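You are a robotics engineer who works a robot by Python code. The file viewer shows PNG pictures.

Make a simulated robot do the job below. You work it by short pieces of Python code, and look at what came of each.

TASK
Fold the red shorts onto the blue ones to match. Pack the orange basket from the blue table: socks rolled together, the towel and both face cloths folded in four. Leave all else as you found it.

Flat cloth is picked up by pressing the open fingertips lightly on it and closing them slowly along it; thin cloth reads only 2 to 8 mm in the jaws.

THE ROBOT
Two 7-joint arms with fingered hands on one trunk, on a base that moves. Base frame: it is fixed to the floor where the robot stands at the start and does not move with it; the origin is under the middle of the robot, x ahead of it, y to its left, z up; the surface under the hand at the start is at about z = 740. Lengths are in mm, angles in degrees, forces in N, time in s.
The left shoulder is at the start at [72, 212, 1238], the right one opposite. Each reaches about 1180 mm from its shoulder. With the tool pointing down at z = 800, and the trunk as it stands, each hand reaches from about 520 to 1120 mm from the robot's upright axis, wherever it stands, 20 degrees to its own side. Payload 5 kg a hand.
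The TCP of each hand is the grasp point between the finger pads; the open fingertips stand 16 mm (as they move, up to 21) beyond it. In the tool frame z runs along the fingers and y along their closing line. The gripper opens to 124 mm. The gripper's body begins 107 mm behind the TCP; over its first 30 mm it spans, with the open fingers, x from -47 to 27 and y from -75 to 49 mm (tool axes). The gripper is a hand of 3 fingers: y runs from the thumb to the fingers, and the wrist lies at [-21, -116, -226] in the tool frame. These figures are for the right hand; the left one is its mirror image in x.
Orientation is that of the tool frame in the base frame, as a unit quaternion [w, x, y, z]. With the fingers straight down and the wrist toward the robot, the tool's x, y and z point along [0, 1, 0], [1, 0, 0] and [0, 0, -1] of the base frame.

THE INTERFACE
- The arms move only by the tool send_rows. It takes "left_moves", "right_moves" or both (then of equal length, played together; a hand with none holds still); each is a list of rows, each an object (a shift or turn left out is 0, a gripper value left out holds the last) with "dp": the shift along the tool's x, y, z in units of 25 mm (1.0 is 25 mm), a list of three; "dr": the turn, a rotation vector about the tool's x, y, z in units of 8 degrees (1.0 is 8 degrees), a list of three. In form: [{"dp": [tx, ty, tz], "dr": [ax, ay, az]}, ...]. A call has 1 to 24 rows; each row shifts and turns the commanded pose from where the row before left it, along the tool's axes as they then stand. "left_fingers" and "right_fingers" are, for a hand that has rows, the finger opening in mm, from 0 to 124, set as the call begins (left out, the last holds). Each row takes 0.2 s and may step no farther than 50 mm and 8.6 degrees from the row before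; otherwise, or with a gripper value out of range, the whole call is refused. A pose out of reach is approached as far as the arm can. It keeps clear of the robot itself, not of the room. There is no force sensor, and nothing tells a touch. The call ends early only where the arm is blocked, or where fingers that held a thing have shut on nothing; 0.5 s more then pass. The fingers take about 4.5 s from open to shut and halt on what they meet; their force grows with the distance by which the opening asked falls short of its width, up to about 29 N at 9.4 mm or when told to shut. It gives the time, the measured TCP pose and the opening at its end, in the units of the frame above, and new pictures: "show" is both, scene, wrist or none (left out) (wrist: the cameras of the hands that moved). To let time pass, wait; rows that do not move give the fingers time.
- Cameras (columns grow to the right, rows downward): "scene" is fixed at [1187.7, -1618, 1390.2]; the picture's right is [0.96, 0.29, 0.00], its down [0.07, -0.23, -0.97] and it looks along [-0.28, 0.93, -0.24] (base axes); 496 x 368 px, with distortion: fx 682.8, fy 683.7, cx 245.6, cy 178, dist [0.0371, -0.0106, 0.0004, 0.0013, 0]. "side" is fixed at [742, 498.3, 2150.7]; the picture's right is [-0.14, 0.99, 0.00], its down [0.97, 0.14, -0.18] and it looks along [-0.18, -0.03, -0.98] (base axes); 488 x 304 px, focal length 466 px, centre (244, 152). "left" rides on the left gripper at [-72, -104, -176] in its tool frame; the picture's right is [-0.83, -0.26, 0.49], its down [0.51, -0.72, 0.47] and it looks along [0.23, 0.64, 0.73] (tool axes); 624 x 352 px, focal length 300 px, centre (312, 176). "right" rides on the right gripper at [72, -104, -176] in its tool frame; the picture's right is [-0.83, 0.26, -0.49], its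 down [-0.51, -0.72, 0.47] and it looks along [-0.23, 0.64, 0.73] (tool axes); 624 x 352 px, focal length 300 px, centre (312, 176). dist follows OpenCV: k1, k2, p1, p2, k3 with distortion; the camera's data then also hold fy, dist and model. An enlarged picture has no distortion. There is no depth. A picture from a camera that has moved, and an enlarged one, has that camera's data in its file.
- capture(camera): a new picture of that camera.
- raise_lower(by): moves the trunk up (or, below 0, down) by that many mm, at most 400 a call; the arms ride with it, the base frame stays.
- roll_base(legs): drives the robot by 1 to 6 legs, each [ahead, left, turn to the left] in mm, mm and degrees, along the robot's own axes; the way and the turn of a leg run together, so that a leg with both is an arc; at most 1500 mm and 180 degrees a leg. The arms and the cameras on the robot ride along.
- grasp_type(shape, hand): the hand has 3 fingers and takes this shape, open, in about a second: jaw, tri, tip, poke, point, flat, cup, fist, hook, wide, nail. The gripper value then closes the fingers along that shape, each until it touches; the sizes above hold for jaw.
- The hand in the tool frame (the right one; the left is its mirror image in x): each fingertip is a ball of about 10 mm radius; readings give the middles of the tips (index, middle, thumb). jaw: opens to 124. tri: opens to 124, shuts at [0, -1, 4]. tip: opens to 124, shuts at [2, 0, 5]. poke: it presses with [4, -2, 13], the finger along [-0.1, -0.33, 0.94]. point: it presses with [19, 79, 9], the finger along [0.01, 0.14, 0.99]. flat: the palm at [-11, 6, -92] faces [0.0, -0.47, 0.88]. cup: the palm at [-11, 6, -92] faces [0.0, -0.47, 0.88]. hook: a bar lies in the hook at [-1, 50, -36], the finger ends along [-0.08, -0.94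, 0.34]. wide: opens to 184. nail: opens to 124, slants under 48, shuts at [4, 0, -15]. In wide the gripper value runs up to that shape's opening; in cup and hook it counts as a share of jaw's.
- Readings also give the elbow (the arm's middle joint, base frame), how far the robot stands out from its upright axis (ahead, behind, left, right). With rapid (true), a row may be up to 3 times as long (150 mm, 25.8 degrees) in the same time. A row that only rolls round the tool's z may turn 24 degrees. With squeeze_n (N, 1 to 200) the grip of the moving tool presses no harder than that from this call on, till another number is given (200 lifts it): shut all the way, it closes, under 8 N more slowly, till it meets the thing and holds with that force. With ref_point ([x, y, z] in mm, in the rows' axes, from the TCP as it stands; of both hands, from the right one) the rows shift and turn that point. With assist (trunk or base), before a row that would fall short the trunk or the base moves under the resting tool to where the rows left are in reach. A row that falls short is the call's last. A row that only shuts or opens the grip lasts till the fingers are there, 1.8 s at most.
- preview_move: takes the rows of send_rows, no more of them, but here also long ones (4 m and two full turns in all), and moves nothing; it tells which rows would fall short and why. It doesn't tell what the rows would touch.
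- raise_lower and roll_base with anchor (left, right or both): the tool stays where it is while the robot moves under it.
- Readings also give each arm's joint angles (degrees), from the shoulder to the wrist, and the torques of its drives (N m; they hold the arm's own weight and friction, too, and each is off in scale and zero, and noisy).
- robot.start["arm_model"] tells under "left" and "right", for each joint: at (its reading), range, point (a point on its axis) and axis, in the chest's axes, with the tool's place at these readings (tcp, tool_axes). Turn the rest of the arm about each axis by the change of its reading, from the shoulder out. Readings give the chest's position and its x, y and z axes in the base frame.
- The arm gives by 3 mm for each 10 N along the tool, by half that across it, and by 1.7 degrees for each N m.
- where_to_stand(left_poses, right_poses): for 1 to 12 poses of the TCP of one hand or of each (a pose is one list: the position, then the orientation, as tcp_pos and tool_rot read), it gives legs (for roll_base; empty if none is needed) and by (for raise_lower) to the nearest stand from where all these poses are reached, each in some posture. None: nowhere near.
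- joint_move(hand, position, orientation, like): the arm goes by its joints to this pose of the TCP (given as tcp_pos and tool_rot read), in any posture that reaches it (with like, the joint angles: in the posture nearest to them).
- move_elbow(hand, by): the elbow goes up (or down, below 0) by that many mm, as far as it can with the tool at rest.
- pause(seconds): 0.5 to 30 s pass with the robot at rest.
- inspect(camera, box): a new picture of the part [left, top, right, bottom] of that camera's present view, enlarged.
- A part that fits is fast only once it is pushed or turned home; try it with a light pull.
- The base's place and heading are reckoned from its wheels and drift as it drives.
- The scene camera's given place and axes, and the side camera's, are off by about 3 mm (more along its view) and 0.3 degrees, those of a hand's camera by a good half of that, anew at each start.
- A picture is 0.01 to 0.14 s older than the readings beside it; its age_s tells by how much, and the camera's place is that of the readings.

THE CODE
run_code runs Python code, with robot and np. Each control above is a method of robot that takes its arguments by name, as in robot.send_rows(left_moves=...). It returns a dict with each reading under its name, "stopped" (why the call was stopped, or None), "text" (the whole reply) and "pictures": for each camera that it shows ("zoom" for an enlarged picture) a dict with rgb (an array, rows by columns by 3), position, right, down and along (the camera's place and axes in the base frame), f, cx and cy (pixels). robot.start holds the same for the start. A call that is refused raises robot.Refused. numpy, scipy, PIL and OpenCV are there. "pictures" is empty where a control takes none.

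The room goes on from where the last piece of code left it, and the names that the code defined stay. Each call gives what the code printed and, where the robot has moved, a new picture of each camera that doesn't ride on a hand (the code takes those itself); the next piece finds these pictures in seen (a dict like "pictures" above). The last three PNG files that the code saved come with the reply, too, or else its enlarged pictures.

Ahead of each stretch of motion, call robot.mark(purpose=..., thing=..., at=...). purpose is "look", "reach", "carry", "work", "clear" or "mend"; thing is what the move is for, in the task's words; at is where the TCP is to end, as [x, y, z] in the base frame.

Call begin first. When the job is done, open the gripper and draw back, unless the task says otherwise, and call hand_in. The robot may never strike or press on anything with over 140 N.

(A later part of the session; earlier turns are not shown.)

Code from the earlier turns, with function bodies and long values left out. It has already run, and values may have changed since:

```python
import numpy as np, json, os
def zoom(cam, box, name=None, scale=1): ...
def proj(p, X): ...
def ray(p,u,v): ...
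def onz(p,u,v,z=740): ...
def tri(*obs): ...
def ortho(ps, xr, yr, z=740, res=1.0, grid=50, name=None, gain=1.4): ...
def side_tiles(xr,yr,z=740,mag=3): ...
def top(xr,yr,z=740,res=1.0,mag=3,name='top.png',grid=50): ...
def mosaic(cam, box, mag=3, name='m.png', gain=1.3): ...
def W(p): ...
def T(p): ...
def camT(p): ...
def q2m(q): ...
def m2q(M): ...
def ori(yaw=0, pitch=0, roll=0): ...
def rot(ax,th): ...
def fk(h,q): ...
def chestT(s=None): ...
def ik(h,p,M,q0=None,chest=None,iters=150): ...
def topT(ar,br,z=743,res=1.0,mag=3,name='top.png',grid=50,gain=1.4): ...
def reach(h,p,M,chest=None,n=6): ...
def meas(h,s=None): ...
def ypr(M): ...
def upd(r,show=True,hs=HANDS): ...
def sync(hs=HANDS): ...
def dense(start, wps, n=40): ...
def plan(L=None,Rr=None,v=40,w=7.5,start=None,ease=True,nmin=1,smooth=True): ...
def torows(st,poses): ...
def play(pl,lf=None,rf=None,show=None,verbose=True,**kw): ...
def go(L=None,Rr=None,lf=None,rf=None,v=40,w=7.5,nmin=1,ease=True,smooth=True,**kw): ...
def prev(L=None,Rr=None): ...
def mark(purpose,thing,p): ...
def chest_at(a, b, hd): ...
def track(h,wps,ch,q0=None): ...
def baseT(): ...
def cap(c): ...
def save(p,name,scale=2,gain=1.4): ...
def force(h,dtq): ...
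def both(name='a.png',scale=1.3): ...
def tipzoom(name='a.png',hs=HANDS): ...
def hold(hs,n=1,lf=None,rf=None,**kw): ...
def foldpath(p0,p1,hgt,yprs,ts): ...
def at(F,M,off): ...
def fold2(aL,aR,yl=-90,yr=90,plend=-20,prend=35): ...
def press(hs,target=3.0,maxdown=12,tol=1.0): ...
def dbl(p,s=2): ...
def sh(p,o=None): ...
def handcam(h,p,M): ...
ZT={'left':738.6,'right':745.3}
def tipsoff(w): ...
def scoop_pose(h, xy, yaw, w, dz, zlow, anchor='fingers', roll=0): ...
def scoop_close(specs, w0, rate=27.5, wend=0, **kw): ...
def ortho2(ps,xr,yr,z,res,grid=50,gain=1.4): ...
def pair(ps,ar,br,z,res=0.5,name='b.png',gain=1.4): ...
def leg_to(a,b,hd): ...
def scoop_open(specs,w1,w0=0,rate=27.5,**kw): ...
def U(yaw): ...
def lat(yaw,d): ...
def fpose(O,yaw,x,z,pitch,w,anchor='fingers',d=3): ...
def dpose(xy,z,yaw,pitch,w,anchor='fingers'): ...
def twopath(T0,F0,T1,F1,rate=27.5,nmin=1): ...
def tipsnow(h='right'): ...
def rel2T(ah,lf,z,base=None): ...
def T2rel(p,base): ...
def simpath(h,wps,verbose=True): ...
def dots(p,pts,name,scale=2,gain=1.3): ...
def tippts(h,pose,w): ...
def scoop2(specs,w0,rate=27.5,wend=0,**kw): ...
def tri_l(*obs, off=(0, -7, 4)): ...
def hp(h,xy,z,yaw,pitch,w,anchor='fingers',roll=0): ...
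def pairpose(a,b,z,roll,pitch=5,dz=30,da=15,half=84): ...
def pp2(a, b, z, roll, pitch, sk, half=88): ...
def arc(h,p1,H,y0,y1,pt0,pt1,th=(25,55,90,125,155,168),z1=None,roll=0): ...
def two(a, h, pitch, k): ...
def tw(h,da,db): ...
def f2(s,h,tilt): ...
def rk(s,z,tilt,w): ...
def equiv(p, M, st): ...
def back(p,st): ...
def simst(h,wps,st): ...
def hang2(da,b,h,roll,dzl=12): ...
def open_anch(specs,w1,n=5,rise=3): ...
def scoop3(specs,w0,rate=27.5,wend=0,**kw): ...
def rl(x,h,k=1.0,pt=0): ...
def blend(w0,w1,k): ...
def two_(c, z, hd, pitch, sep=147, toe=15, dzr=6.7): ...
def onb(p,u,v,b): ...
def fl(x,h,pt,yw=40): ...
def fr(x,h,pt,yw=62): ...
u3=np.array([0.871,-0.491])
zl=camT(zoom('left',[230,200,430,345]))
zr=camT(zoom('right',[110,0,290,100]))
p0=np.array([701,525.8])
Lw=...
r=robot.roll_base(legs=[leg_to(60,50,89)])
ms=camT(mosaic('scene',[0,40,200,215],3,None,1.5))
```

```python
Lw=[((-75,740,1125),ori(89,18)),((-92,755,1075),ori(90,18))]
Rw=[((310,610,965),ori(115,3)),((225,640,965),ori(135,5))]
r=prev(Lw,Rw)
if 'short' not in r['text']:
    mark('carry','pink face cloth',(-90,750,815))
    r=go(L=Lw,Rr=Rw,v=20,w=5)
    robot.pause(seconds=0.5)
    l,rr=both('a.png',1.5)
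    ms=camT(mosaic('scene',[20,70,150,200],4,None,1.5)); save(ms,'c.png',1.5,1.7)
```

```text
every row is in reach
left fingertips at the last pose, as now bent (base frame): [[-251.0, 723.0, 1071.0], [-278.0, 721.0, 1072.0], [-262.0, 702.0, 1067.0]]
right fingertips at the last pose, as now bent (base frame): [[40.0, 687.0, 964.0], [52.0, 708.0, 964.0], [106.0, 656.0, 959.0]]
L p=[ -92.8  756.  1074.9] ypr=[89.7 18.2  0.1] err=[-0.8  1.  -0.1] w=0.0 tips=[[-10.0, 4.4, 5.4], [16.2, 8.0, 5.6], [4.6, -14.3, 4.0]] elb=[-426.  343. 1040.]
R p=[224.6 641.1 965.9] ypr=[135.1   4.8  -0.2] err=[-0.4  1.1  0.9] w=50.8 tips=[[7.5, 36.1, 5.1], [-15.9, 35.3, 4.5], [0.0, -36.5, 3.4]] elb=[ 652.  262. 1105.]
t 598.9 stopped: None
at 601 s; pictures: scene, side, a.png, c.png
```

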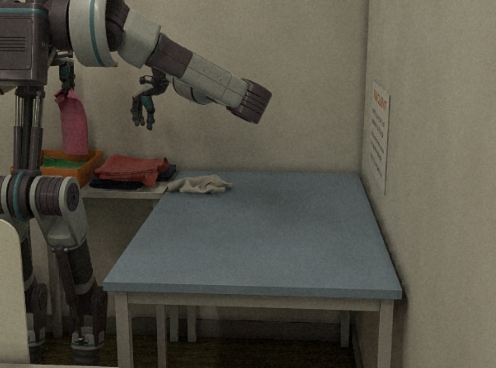

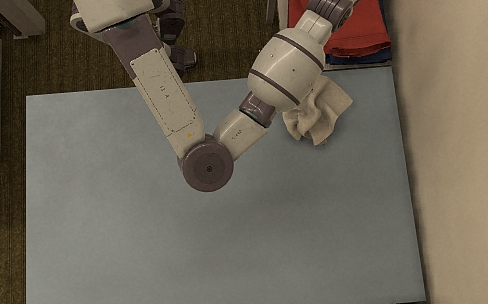

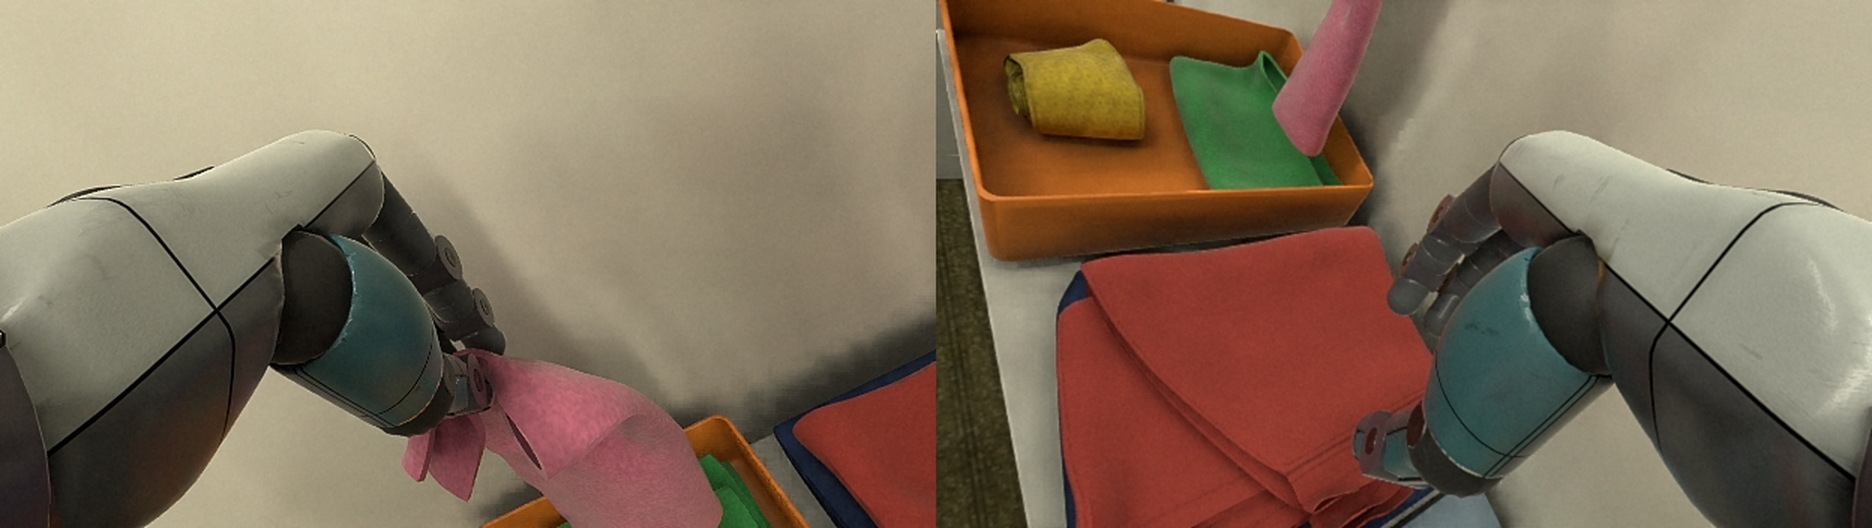

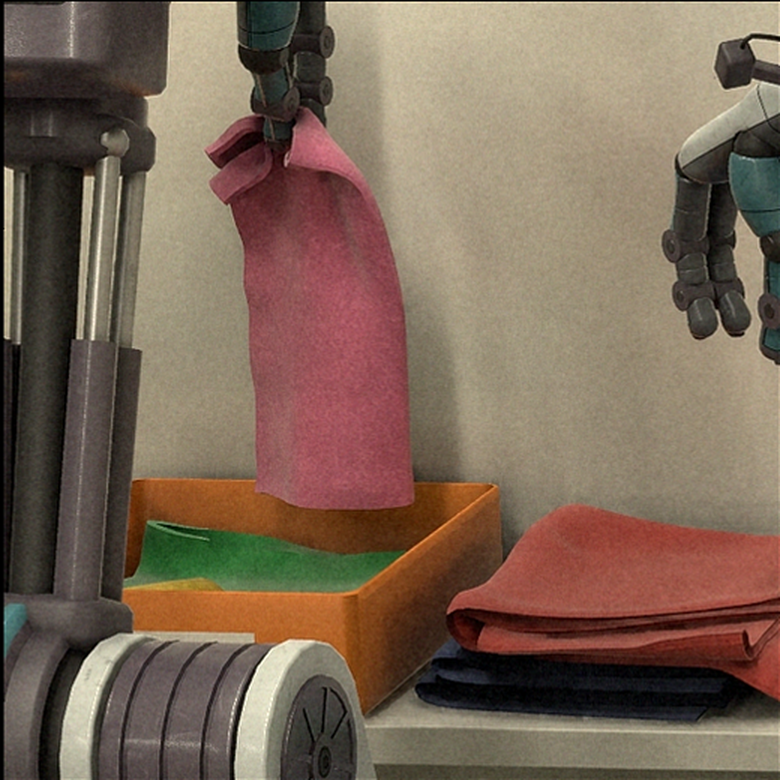

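```python
zr=camT(zoom('right',[130,0,330,140])); save(zr,'a.png',2,1.5)
k=ms['rgb'].shape[1]/780
R_=lambda u,v:(rr,(u-936)/1.5,v/1.5)
print('end right',tri((ms,413*k,503*k),R_(1314,156)))
print('end centre-left',tri((ms,297*k,507*k),R_(1273,110)))
print('rim FR',tri((ms,498*k,486*k),R_(1372,183)), onz(l,720/1.5,417/1.5,816.6), onz(*R_(1372,183),823.3))
print('rim NR',tri((ms,352*k,593*k),R_(987,197)), onz(*R_(987,197),823.3), 'FL',onz(*R_(1290,31),823.3))
print('towel nose',onz(*R_(1171,58),765),onz(*R_(1209,186),765))
pair([rr],[-280,40],[480,860],[772],0.4,'b.png')
```

```text
end right (array([-13.4, 748.4, 832.7]), [10.250136152874681, 10.250136152874525])
end centre-left (array([-81. , 728.2, 831.3]), [6.192295247950094, 6.192295247950081])
rim FR (array([ 25.8, 802.4, 834. ]), [12.875439746781472, 12.875439746781412]) [  1.7 828.8 816.6] [  0.4 819.2 823.3]
rim NR (array([ 23.9, 502.5, 828.5]), [7.515846635233073, 7.51584663523275]) [ 10.2 501.7 823.3] FL [-250.9  815.2  823.3]
towel nose [-235.7  678.6  765. ] [-45.1 668.  765. ]
at 601 s; pictures: a.png, b.png
```

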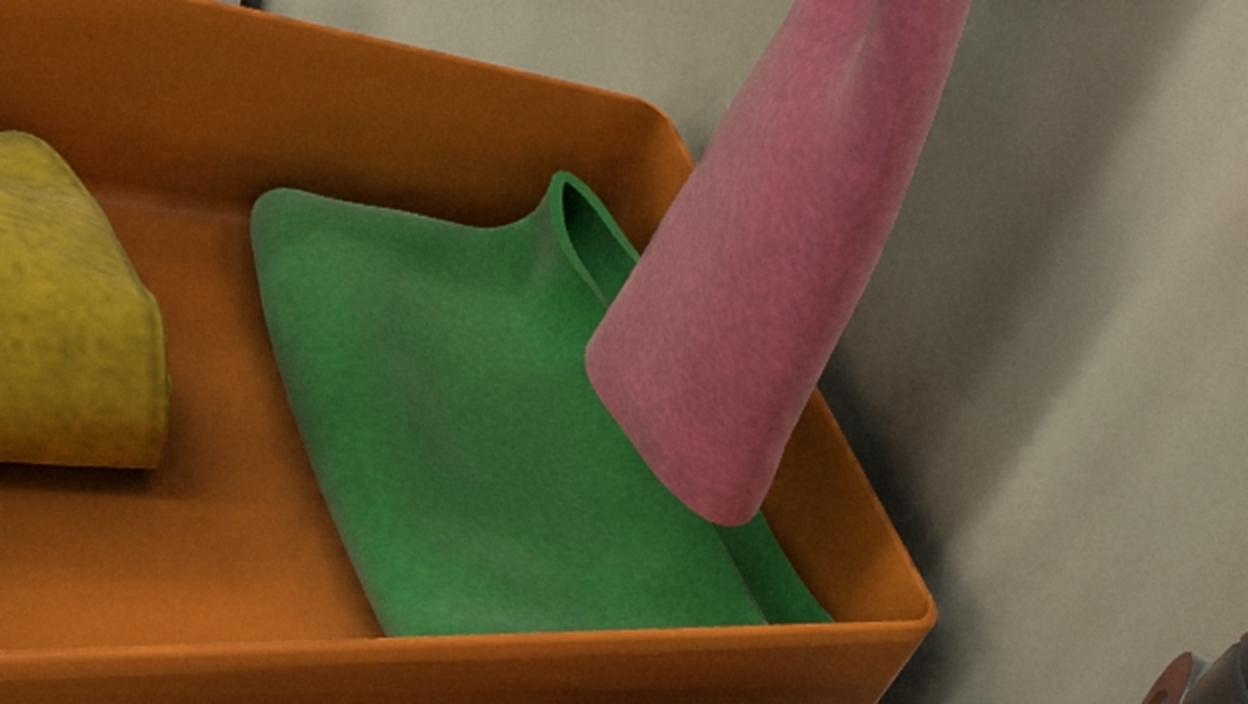

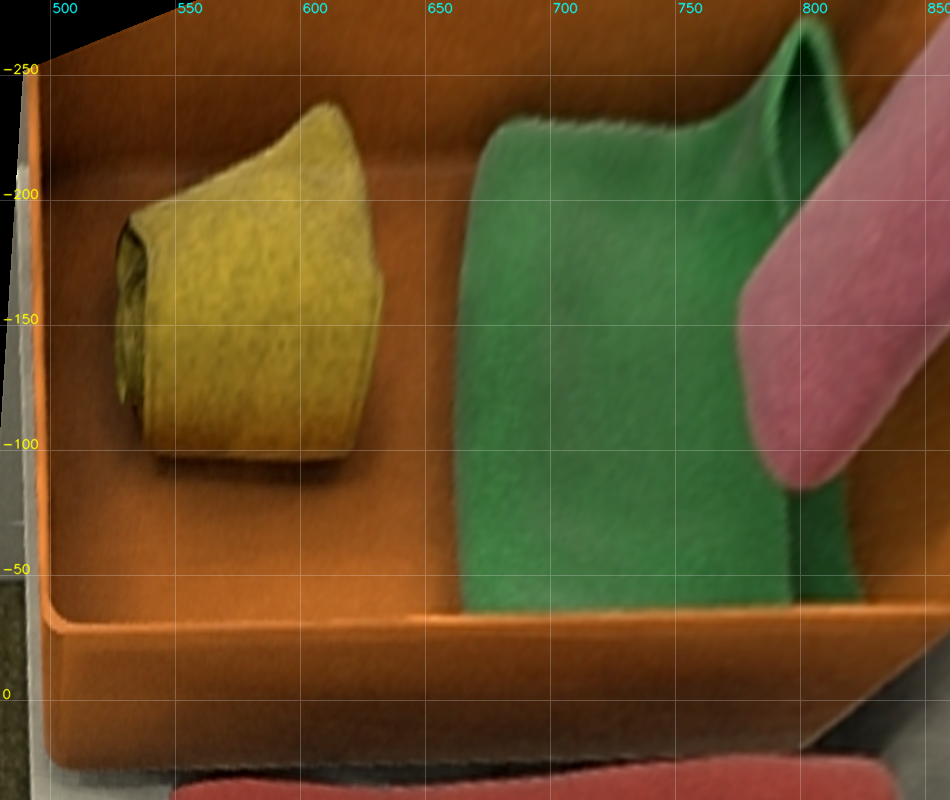

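```python
ZC=765
def lp(b,z,pt,a=-102): return ((a,b,z),ori(90,pt))
A=[lp(765,1048,22),lp(798,1036,30),lp(803,1019,32)]
B=[lp(785,1008,29),lp(752,986,23),lp(705,946,15),lp(660,ZC+137,8)]
r=prev(A+B)
if 'short' not in r['text']:
    r=go(L=A,v=12)
    rr=cap('right'); zr=camT(zoom('right',[130,0,330,140])); save(zr,'b.png',1.5,1.5)
    mark('work','pink face cloth',(-102,758,803))
    r=go(L=B,v=16)
    l,rr=both('a.png',1.5)
    zr=camT(zoom('right',[110,0,330,140])); save(zr,'c.png',1.5,1.5)
```

```text
every row is in reach
left fingertips at the last pose, as now bent (base frame): [[-240.0, 627.0, 898.0], [-266.0, 626.0, 897.0], [-250.0, 607.0, 896.0]]
L p=[-102.4  803.5 1019.3] ypr=[89.8 31.8  0.2] err=[-0.4  0.5  0.3] w=0.0 tips=[[-10.0, 4.4, 5.4], [16.2, 8.0, 5.6], [5.0, -13.7, 4.2]] elb=[-426.  296. 1006.]
t 603.7 stopped: None
L p=[-102.8  660.3  902.7] ypr=[90.2  8.3 -0.2] err=[-0.8  0.3  0.7] w=0.0 tips=[[-10.0, 4.4, 5.4], [16.0, 6.7, 5.3], [4.9, -14.5, 2.9]] elb=[-454.  239. 1000.]
t 606.9 stopped: None
at 607 s; pictures: scene, side, b.png, a.png, c.png
```

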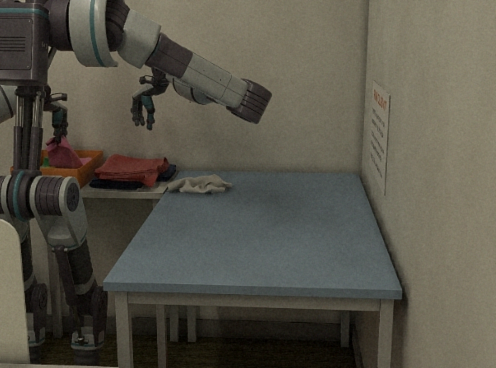

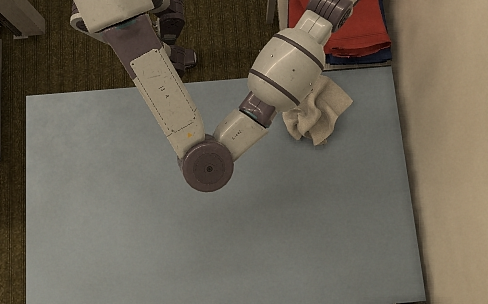

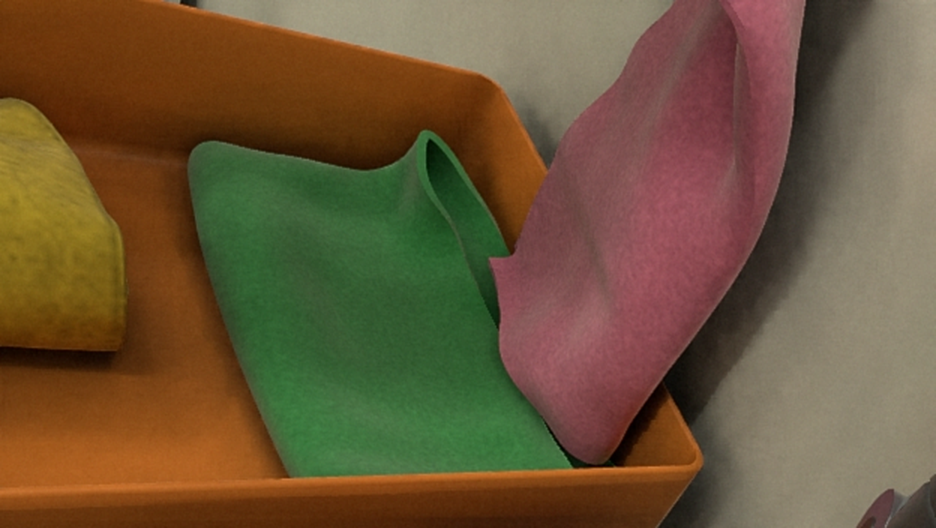

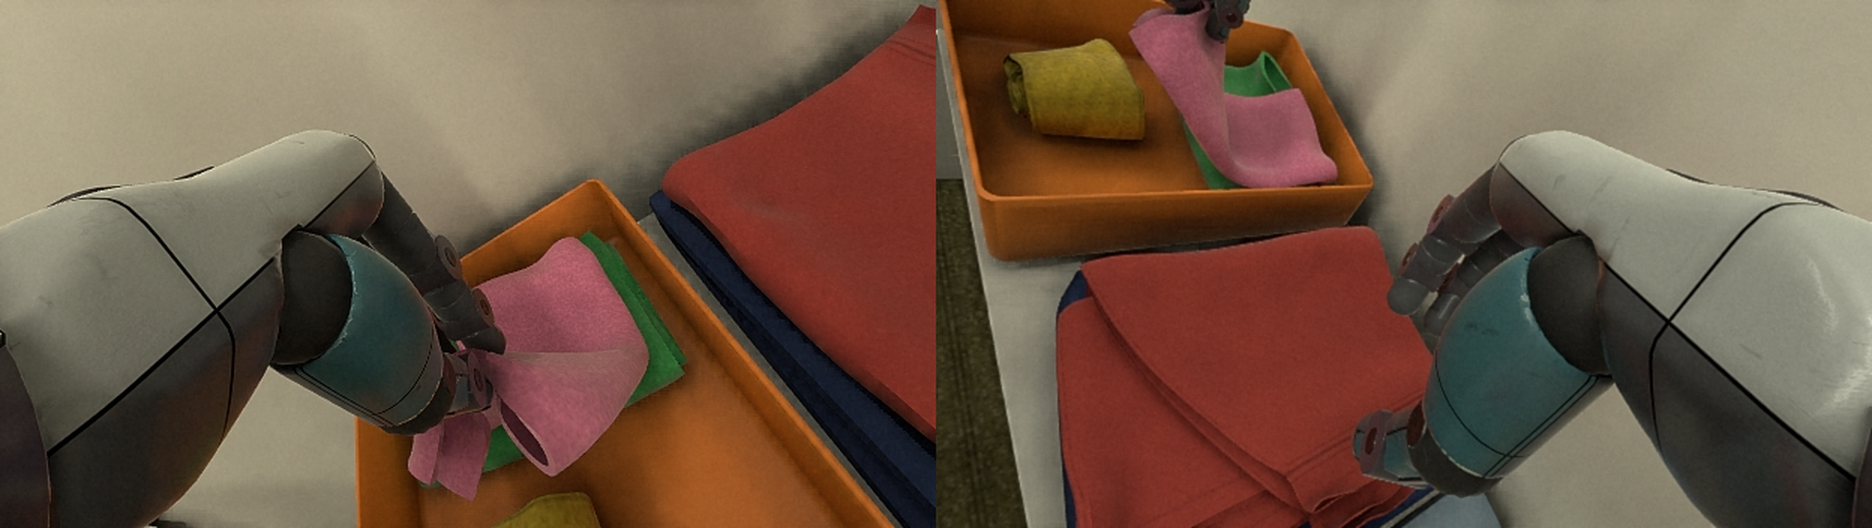

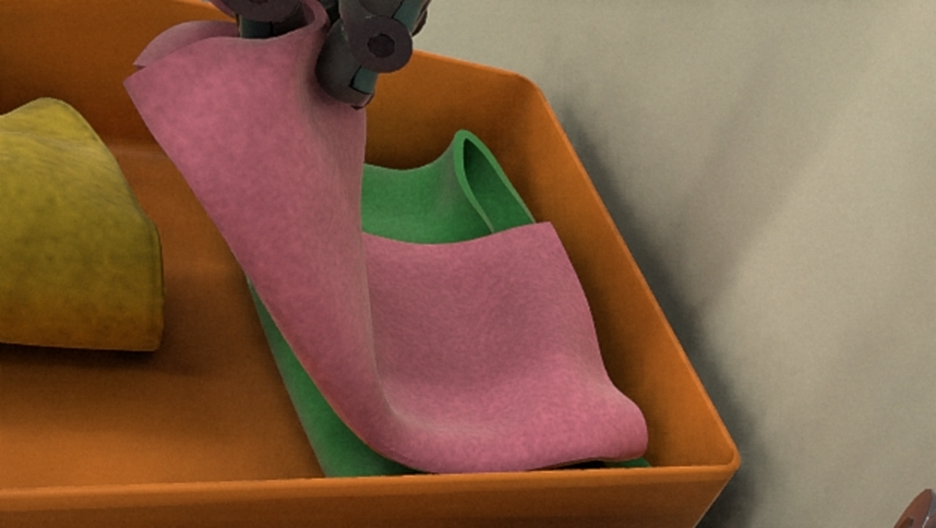

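```python
pair([l,rr],[-260,20],[620,860],[776,783],0.35,'b.png')
print(tri((l,577/1.5,238/1.5),R_(1337,172)))
```

```text
(array([-31.6, 795.6, 802.2]), [2.327798085243014, 2.3277980852429403])
at 607 s; pictures: b.png
```

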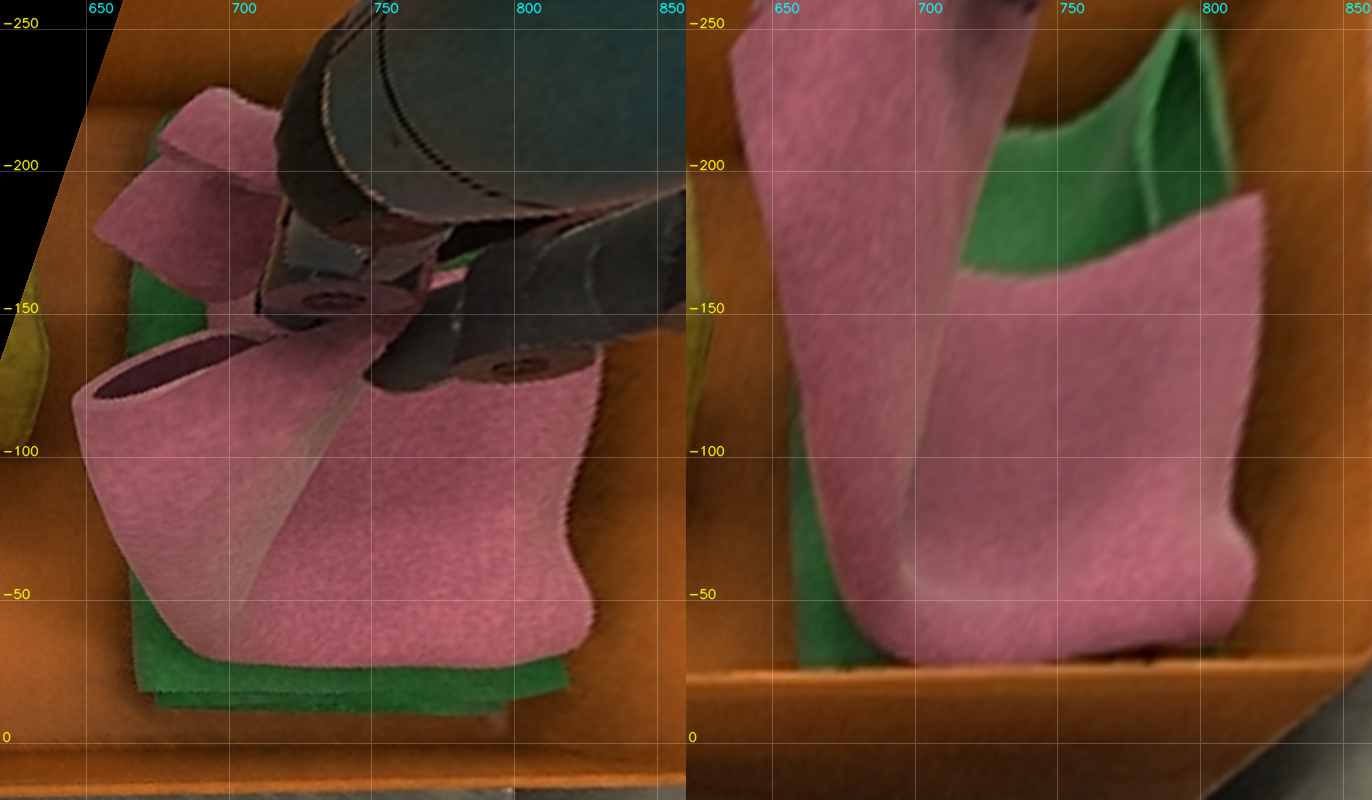

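```python
C=[lp(690,890,6,-101),lp(722,866,5,-100),lp(752,836,5,-100),lp(772,814,6,-100)]
r=go(L=C,v=16)
l,rr=both('a.png',1.5)
zr=camT(zoom('right',[110,0,330,140])); save(zr,'c.png',1.5,1.5)
pair([l,rr],[-260,20],[620,860],[790,797],0.35,'b.png')
```

```text
L p=[-101.5  771.9  814. ] ypr=[89.9  5.8  0.2] err=[-1.5 -0.1  0. ] w=0.0 tips=[[-10.0, 4.4, 5.4], [16.0, 6.7, 5.3], [4.9, -14.5, 2.9]] elb=[-399.  290.  982.]
t 609.7 stopped: None
at 610 s; pictures: scene, side, a.png, c.png, b.png
```

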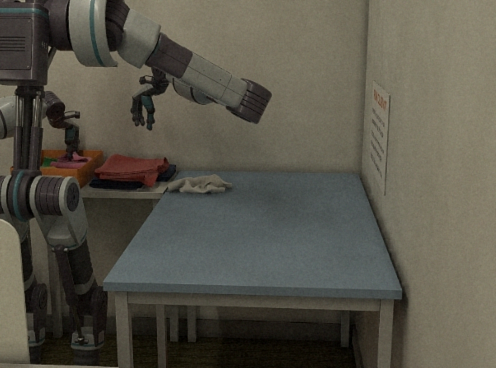

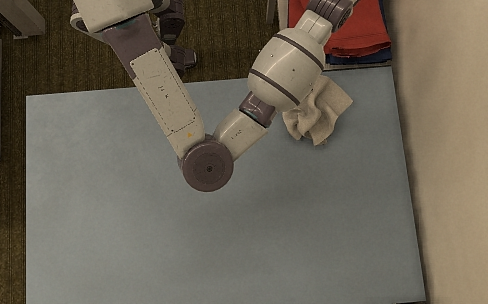

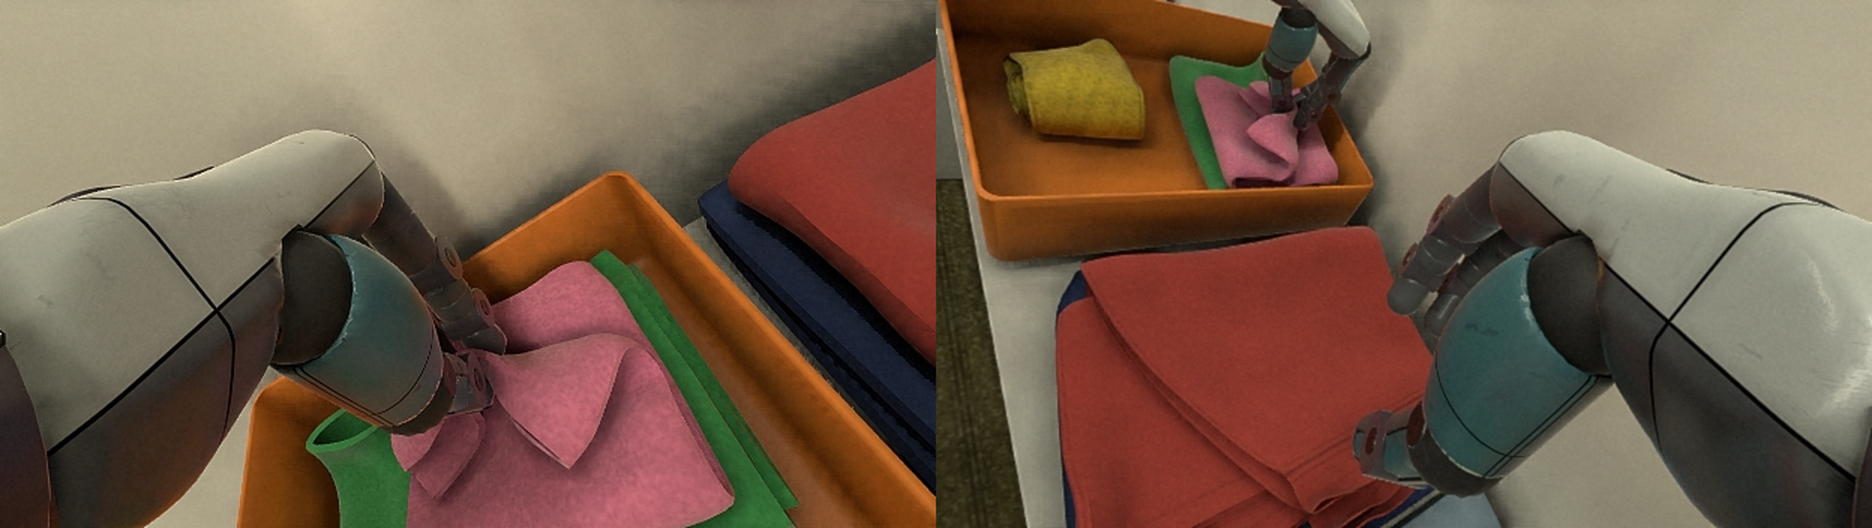

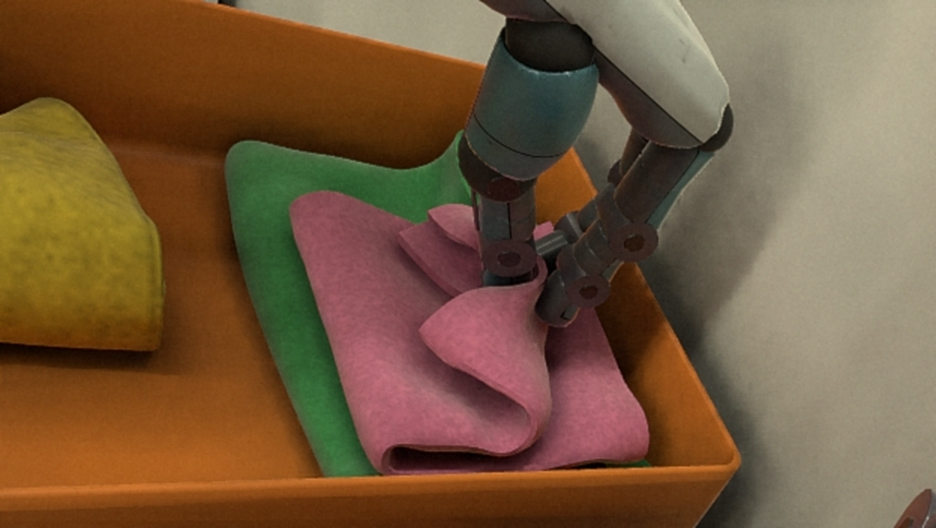

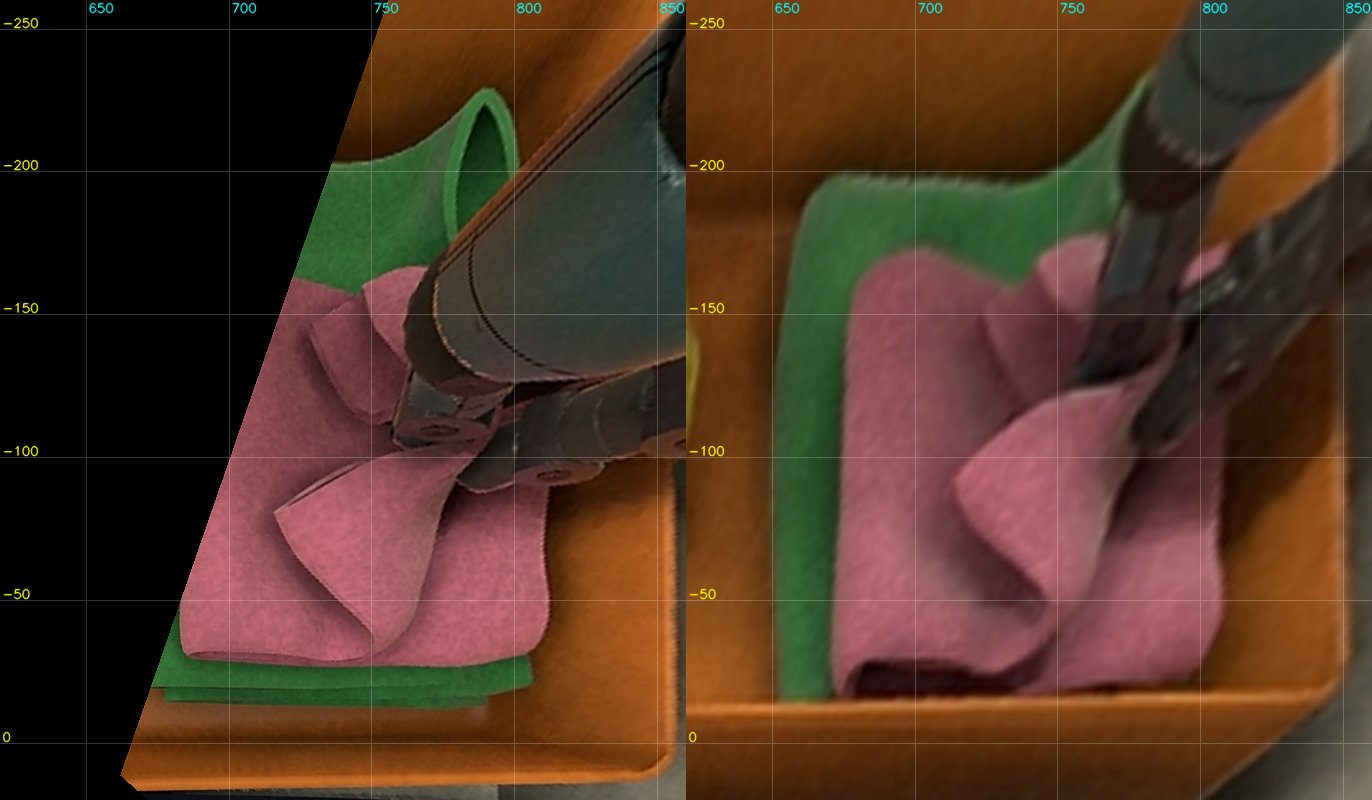

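```python
mark('clear','pink face cloth',(-100,778,850))
r=go(L=[lp(770,816,12,-100)],lf=28,nmin=5,verbose=False)
zr=camT(zoom('right',[110,0,330,140])); save(zr,'b.png',1.5,1.5)
r=go(L=[lp(782,830,20,-100),lp(786,860,24,-100)],v=12)
l,rr=both('a.png',1.5)
zr=camT(zoom('right',[110,0,330,140])); save(zr,'c.png',1.5,1.5)
```

```text
L p=[-100.9  786.5  860.4] ypr=[89.9 24.   0.2] err=[-0.9  0.5  0.4] w=29.4 tips=[[-9.2, 23.7, 5.0], [16.1, 23.6, 5.5], [0.0, -25.4, 4.0]] elb=[-406.  254.  968.]
t 612.8 stopped: None
at 613 s; pictures: scene, side, b.png, a.png, c.png
```

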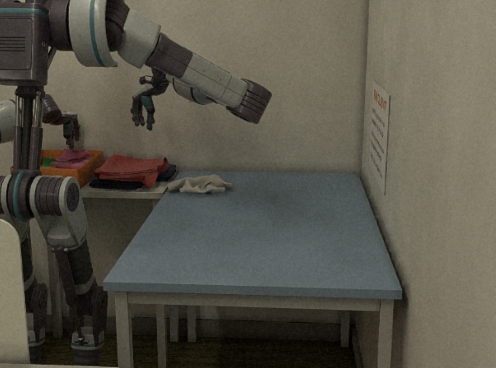

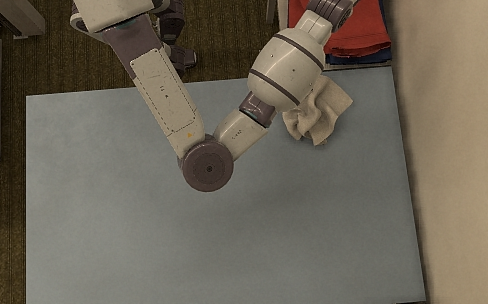

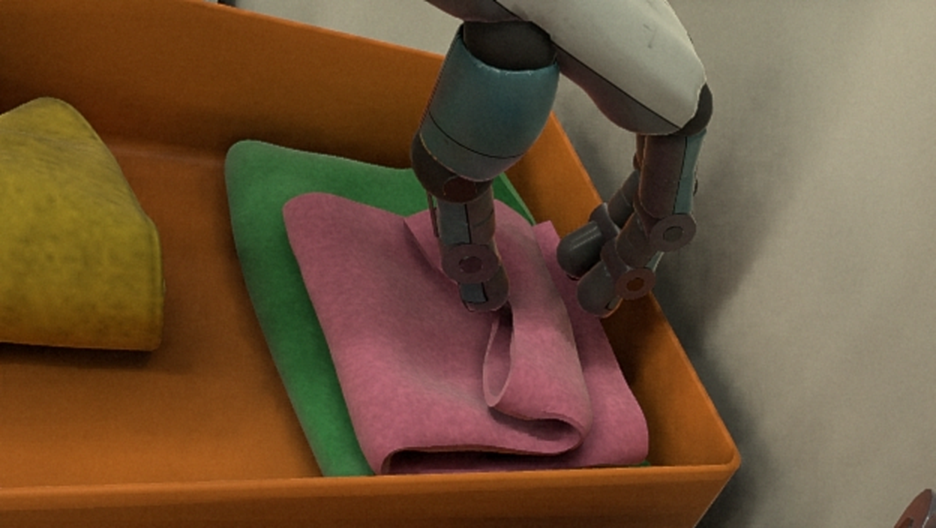

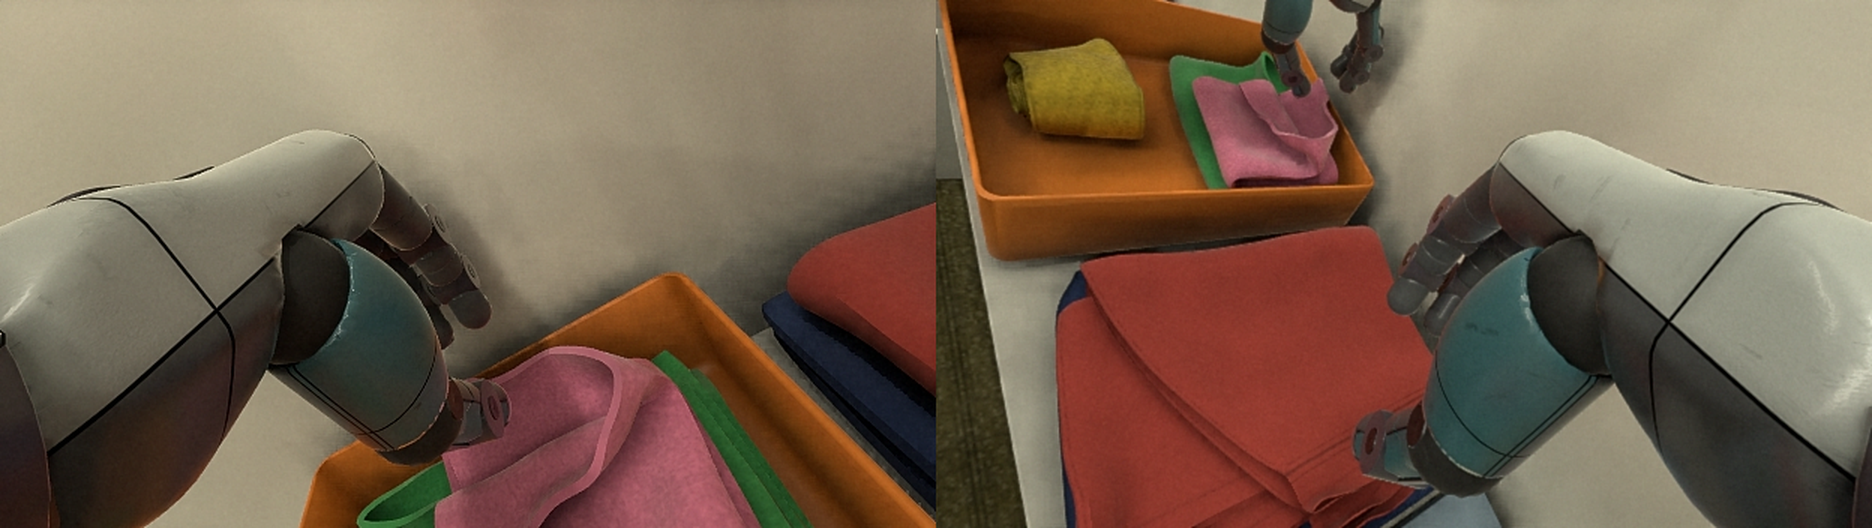

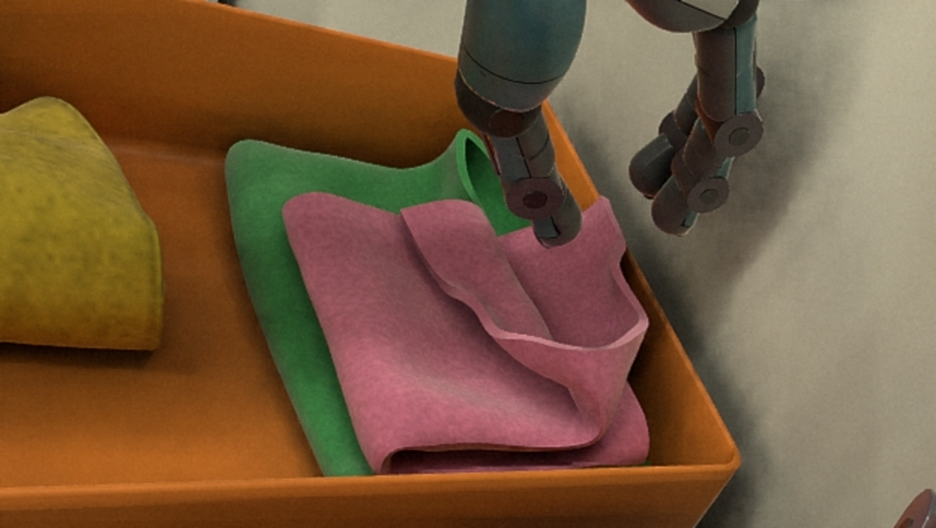

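```python
mark('work','pink face cloth',(-115,790,808))
r=go(L=[lp(750,858,16,-108),lp(706,838,8,-112)],lf=0,v=14,nmin=6)
l,rr=both('a.png',1.5)
zr=camT(zoom('right',[110,0,330,140])); save(zr,'c.png',1.5,1.5)
pair([l,rr],[-260,20],[620,860],[797,804],0.35,'b.png')
```

```text
L p=[-113.3  706.6  838.4] ypr=[90.2  8.1 -0. ] err=[-1.3  0.6  0.4] w=0.0 tips=[[-9.3, 5.8, 5.0], [16.1, 1.9, 3.6], [0.7, -6.7, 2.8]] elb=[-437.  241.  986.]
t 615.0 stopped: None
at 615 s; pictures: scene, side, a.png, c.png, b.png
```

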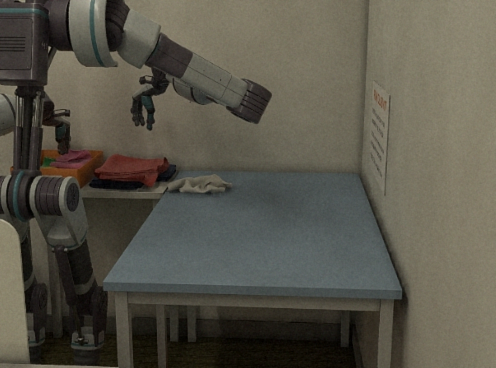

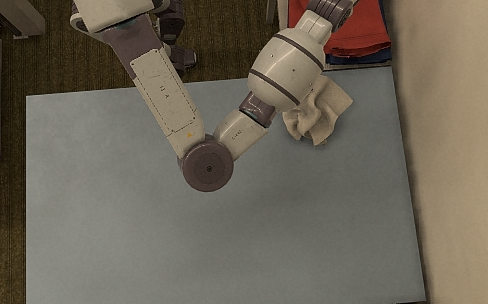

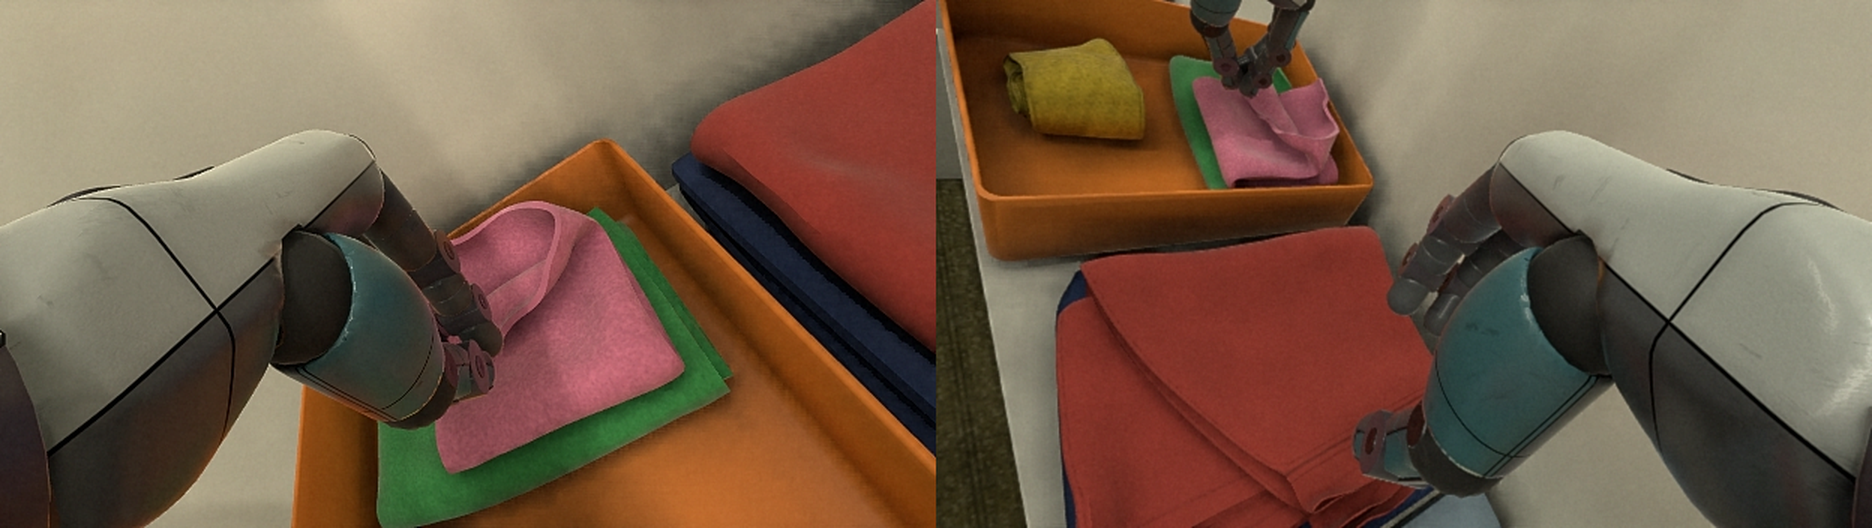

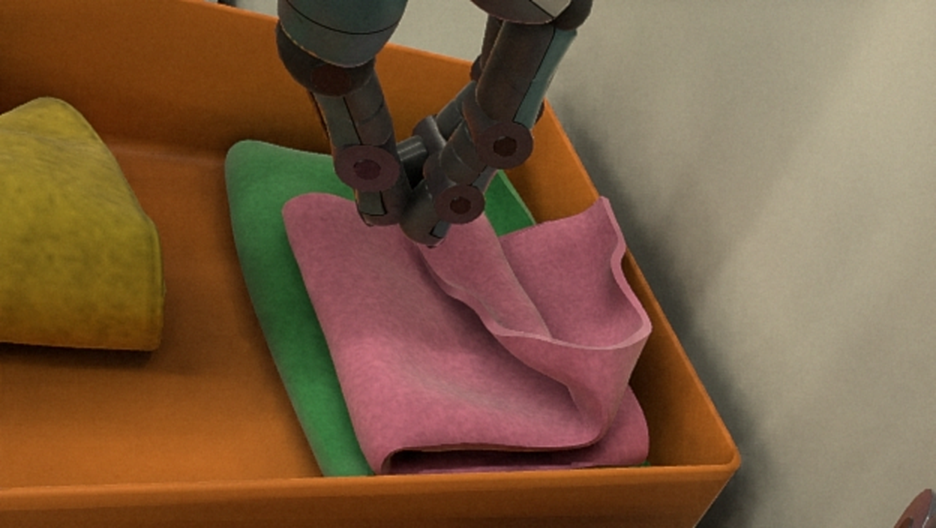

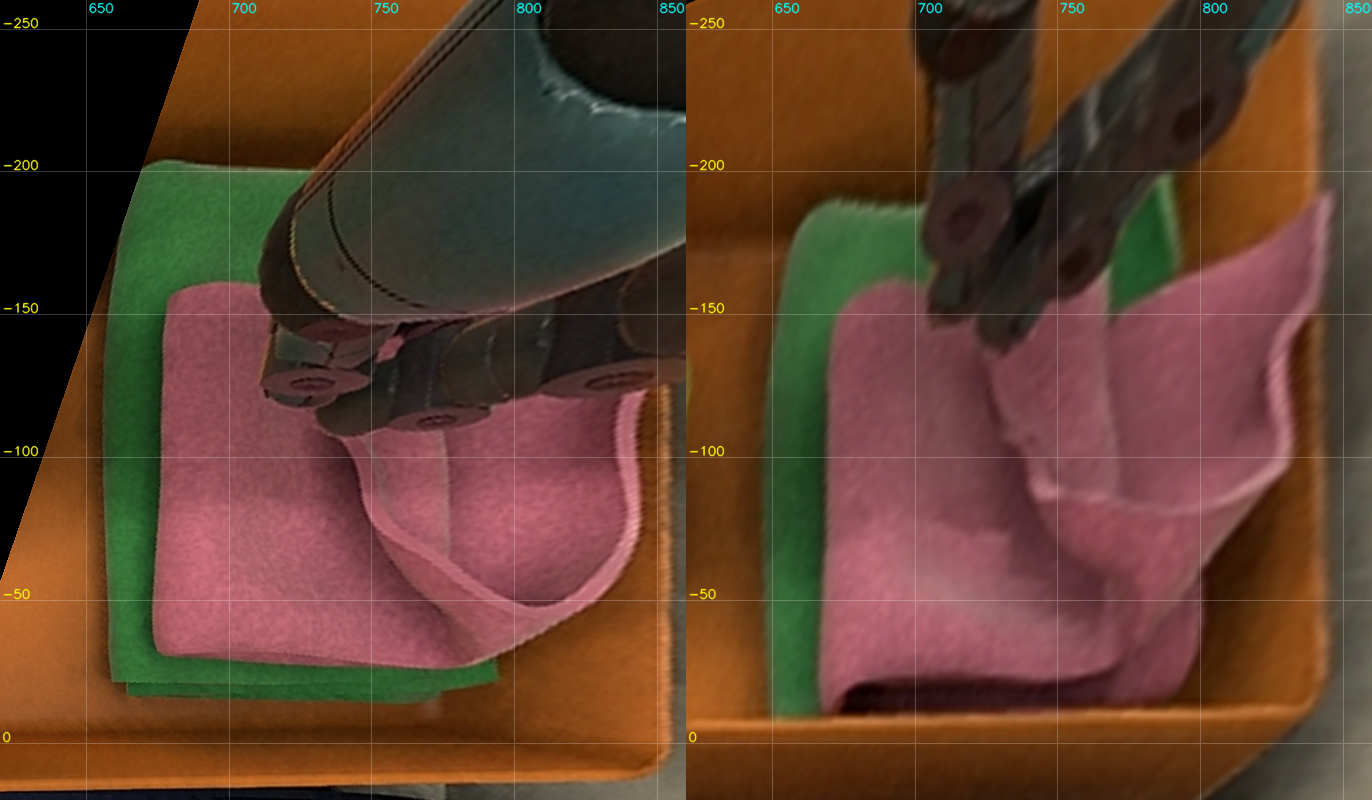

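```python
r=go(L=[lp(709,805,-5,-112),lp(745,803,0,-112),lp(790,808,12,-112)],v=13)
zr=camT(zoom('right',[110,0,330,140])); save(zr,'b.png',1.5,1.5)
mark('clear','pink face cloth',(-110,700,900))
r=go(L=[lp(788,835,14,-112),lp(755,872,10,-112),lp(690,900,3,-112)],v=24)
l,rr=both('a.png',1.5)
zr=camT(zoom('right',[110,0,330,140])); save(zr,'c.png',1.5,1.5)
```

```text
L p=[-112.9  790.5  808.8] ypr=[90.  11.9  0. ] err=[-0.9  0.5  0.8] w=0.0 tips=[[-10.5, 4.3, 4.9], [15.2, 2.7, 4.0], [1.4, -3.5, 2.3]] elb=[-400.  278.  976.]
t 617.6 stopped: None
L p=[-113.5  690.6  901. ] ypr=[90.   3.3 -0. ] err=[-1.5  0.6  1. ] w=0.0 tips=[[-10.2, 5.2, 5.2], [16.4, 6.5, 4.2], [1.1, -8.2, 1.8]] elb=[-445.  267. 1005.]
t 619.7 stopped: None
at 620 s; pictures: scene, side, b.png, a.png, c.png
```

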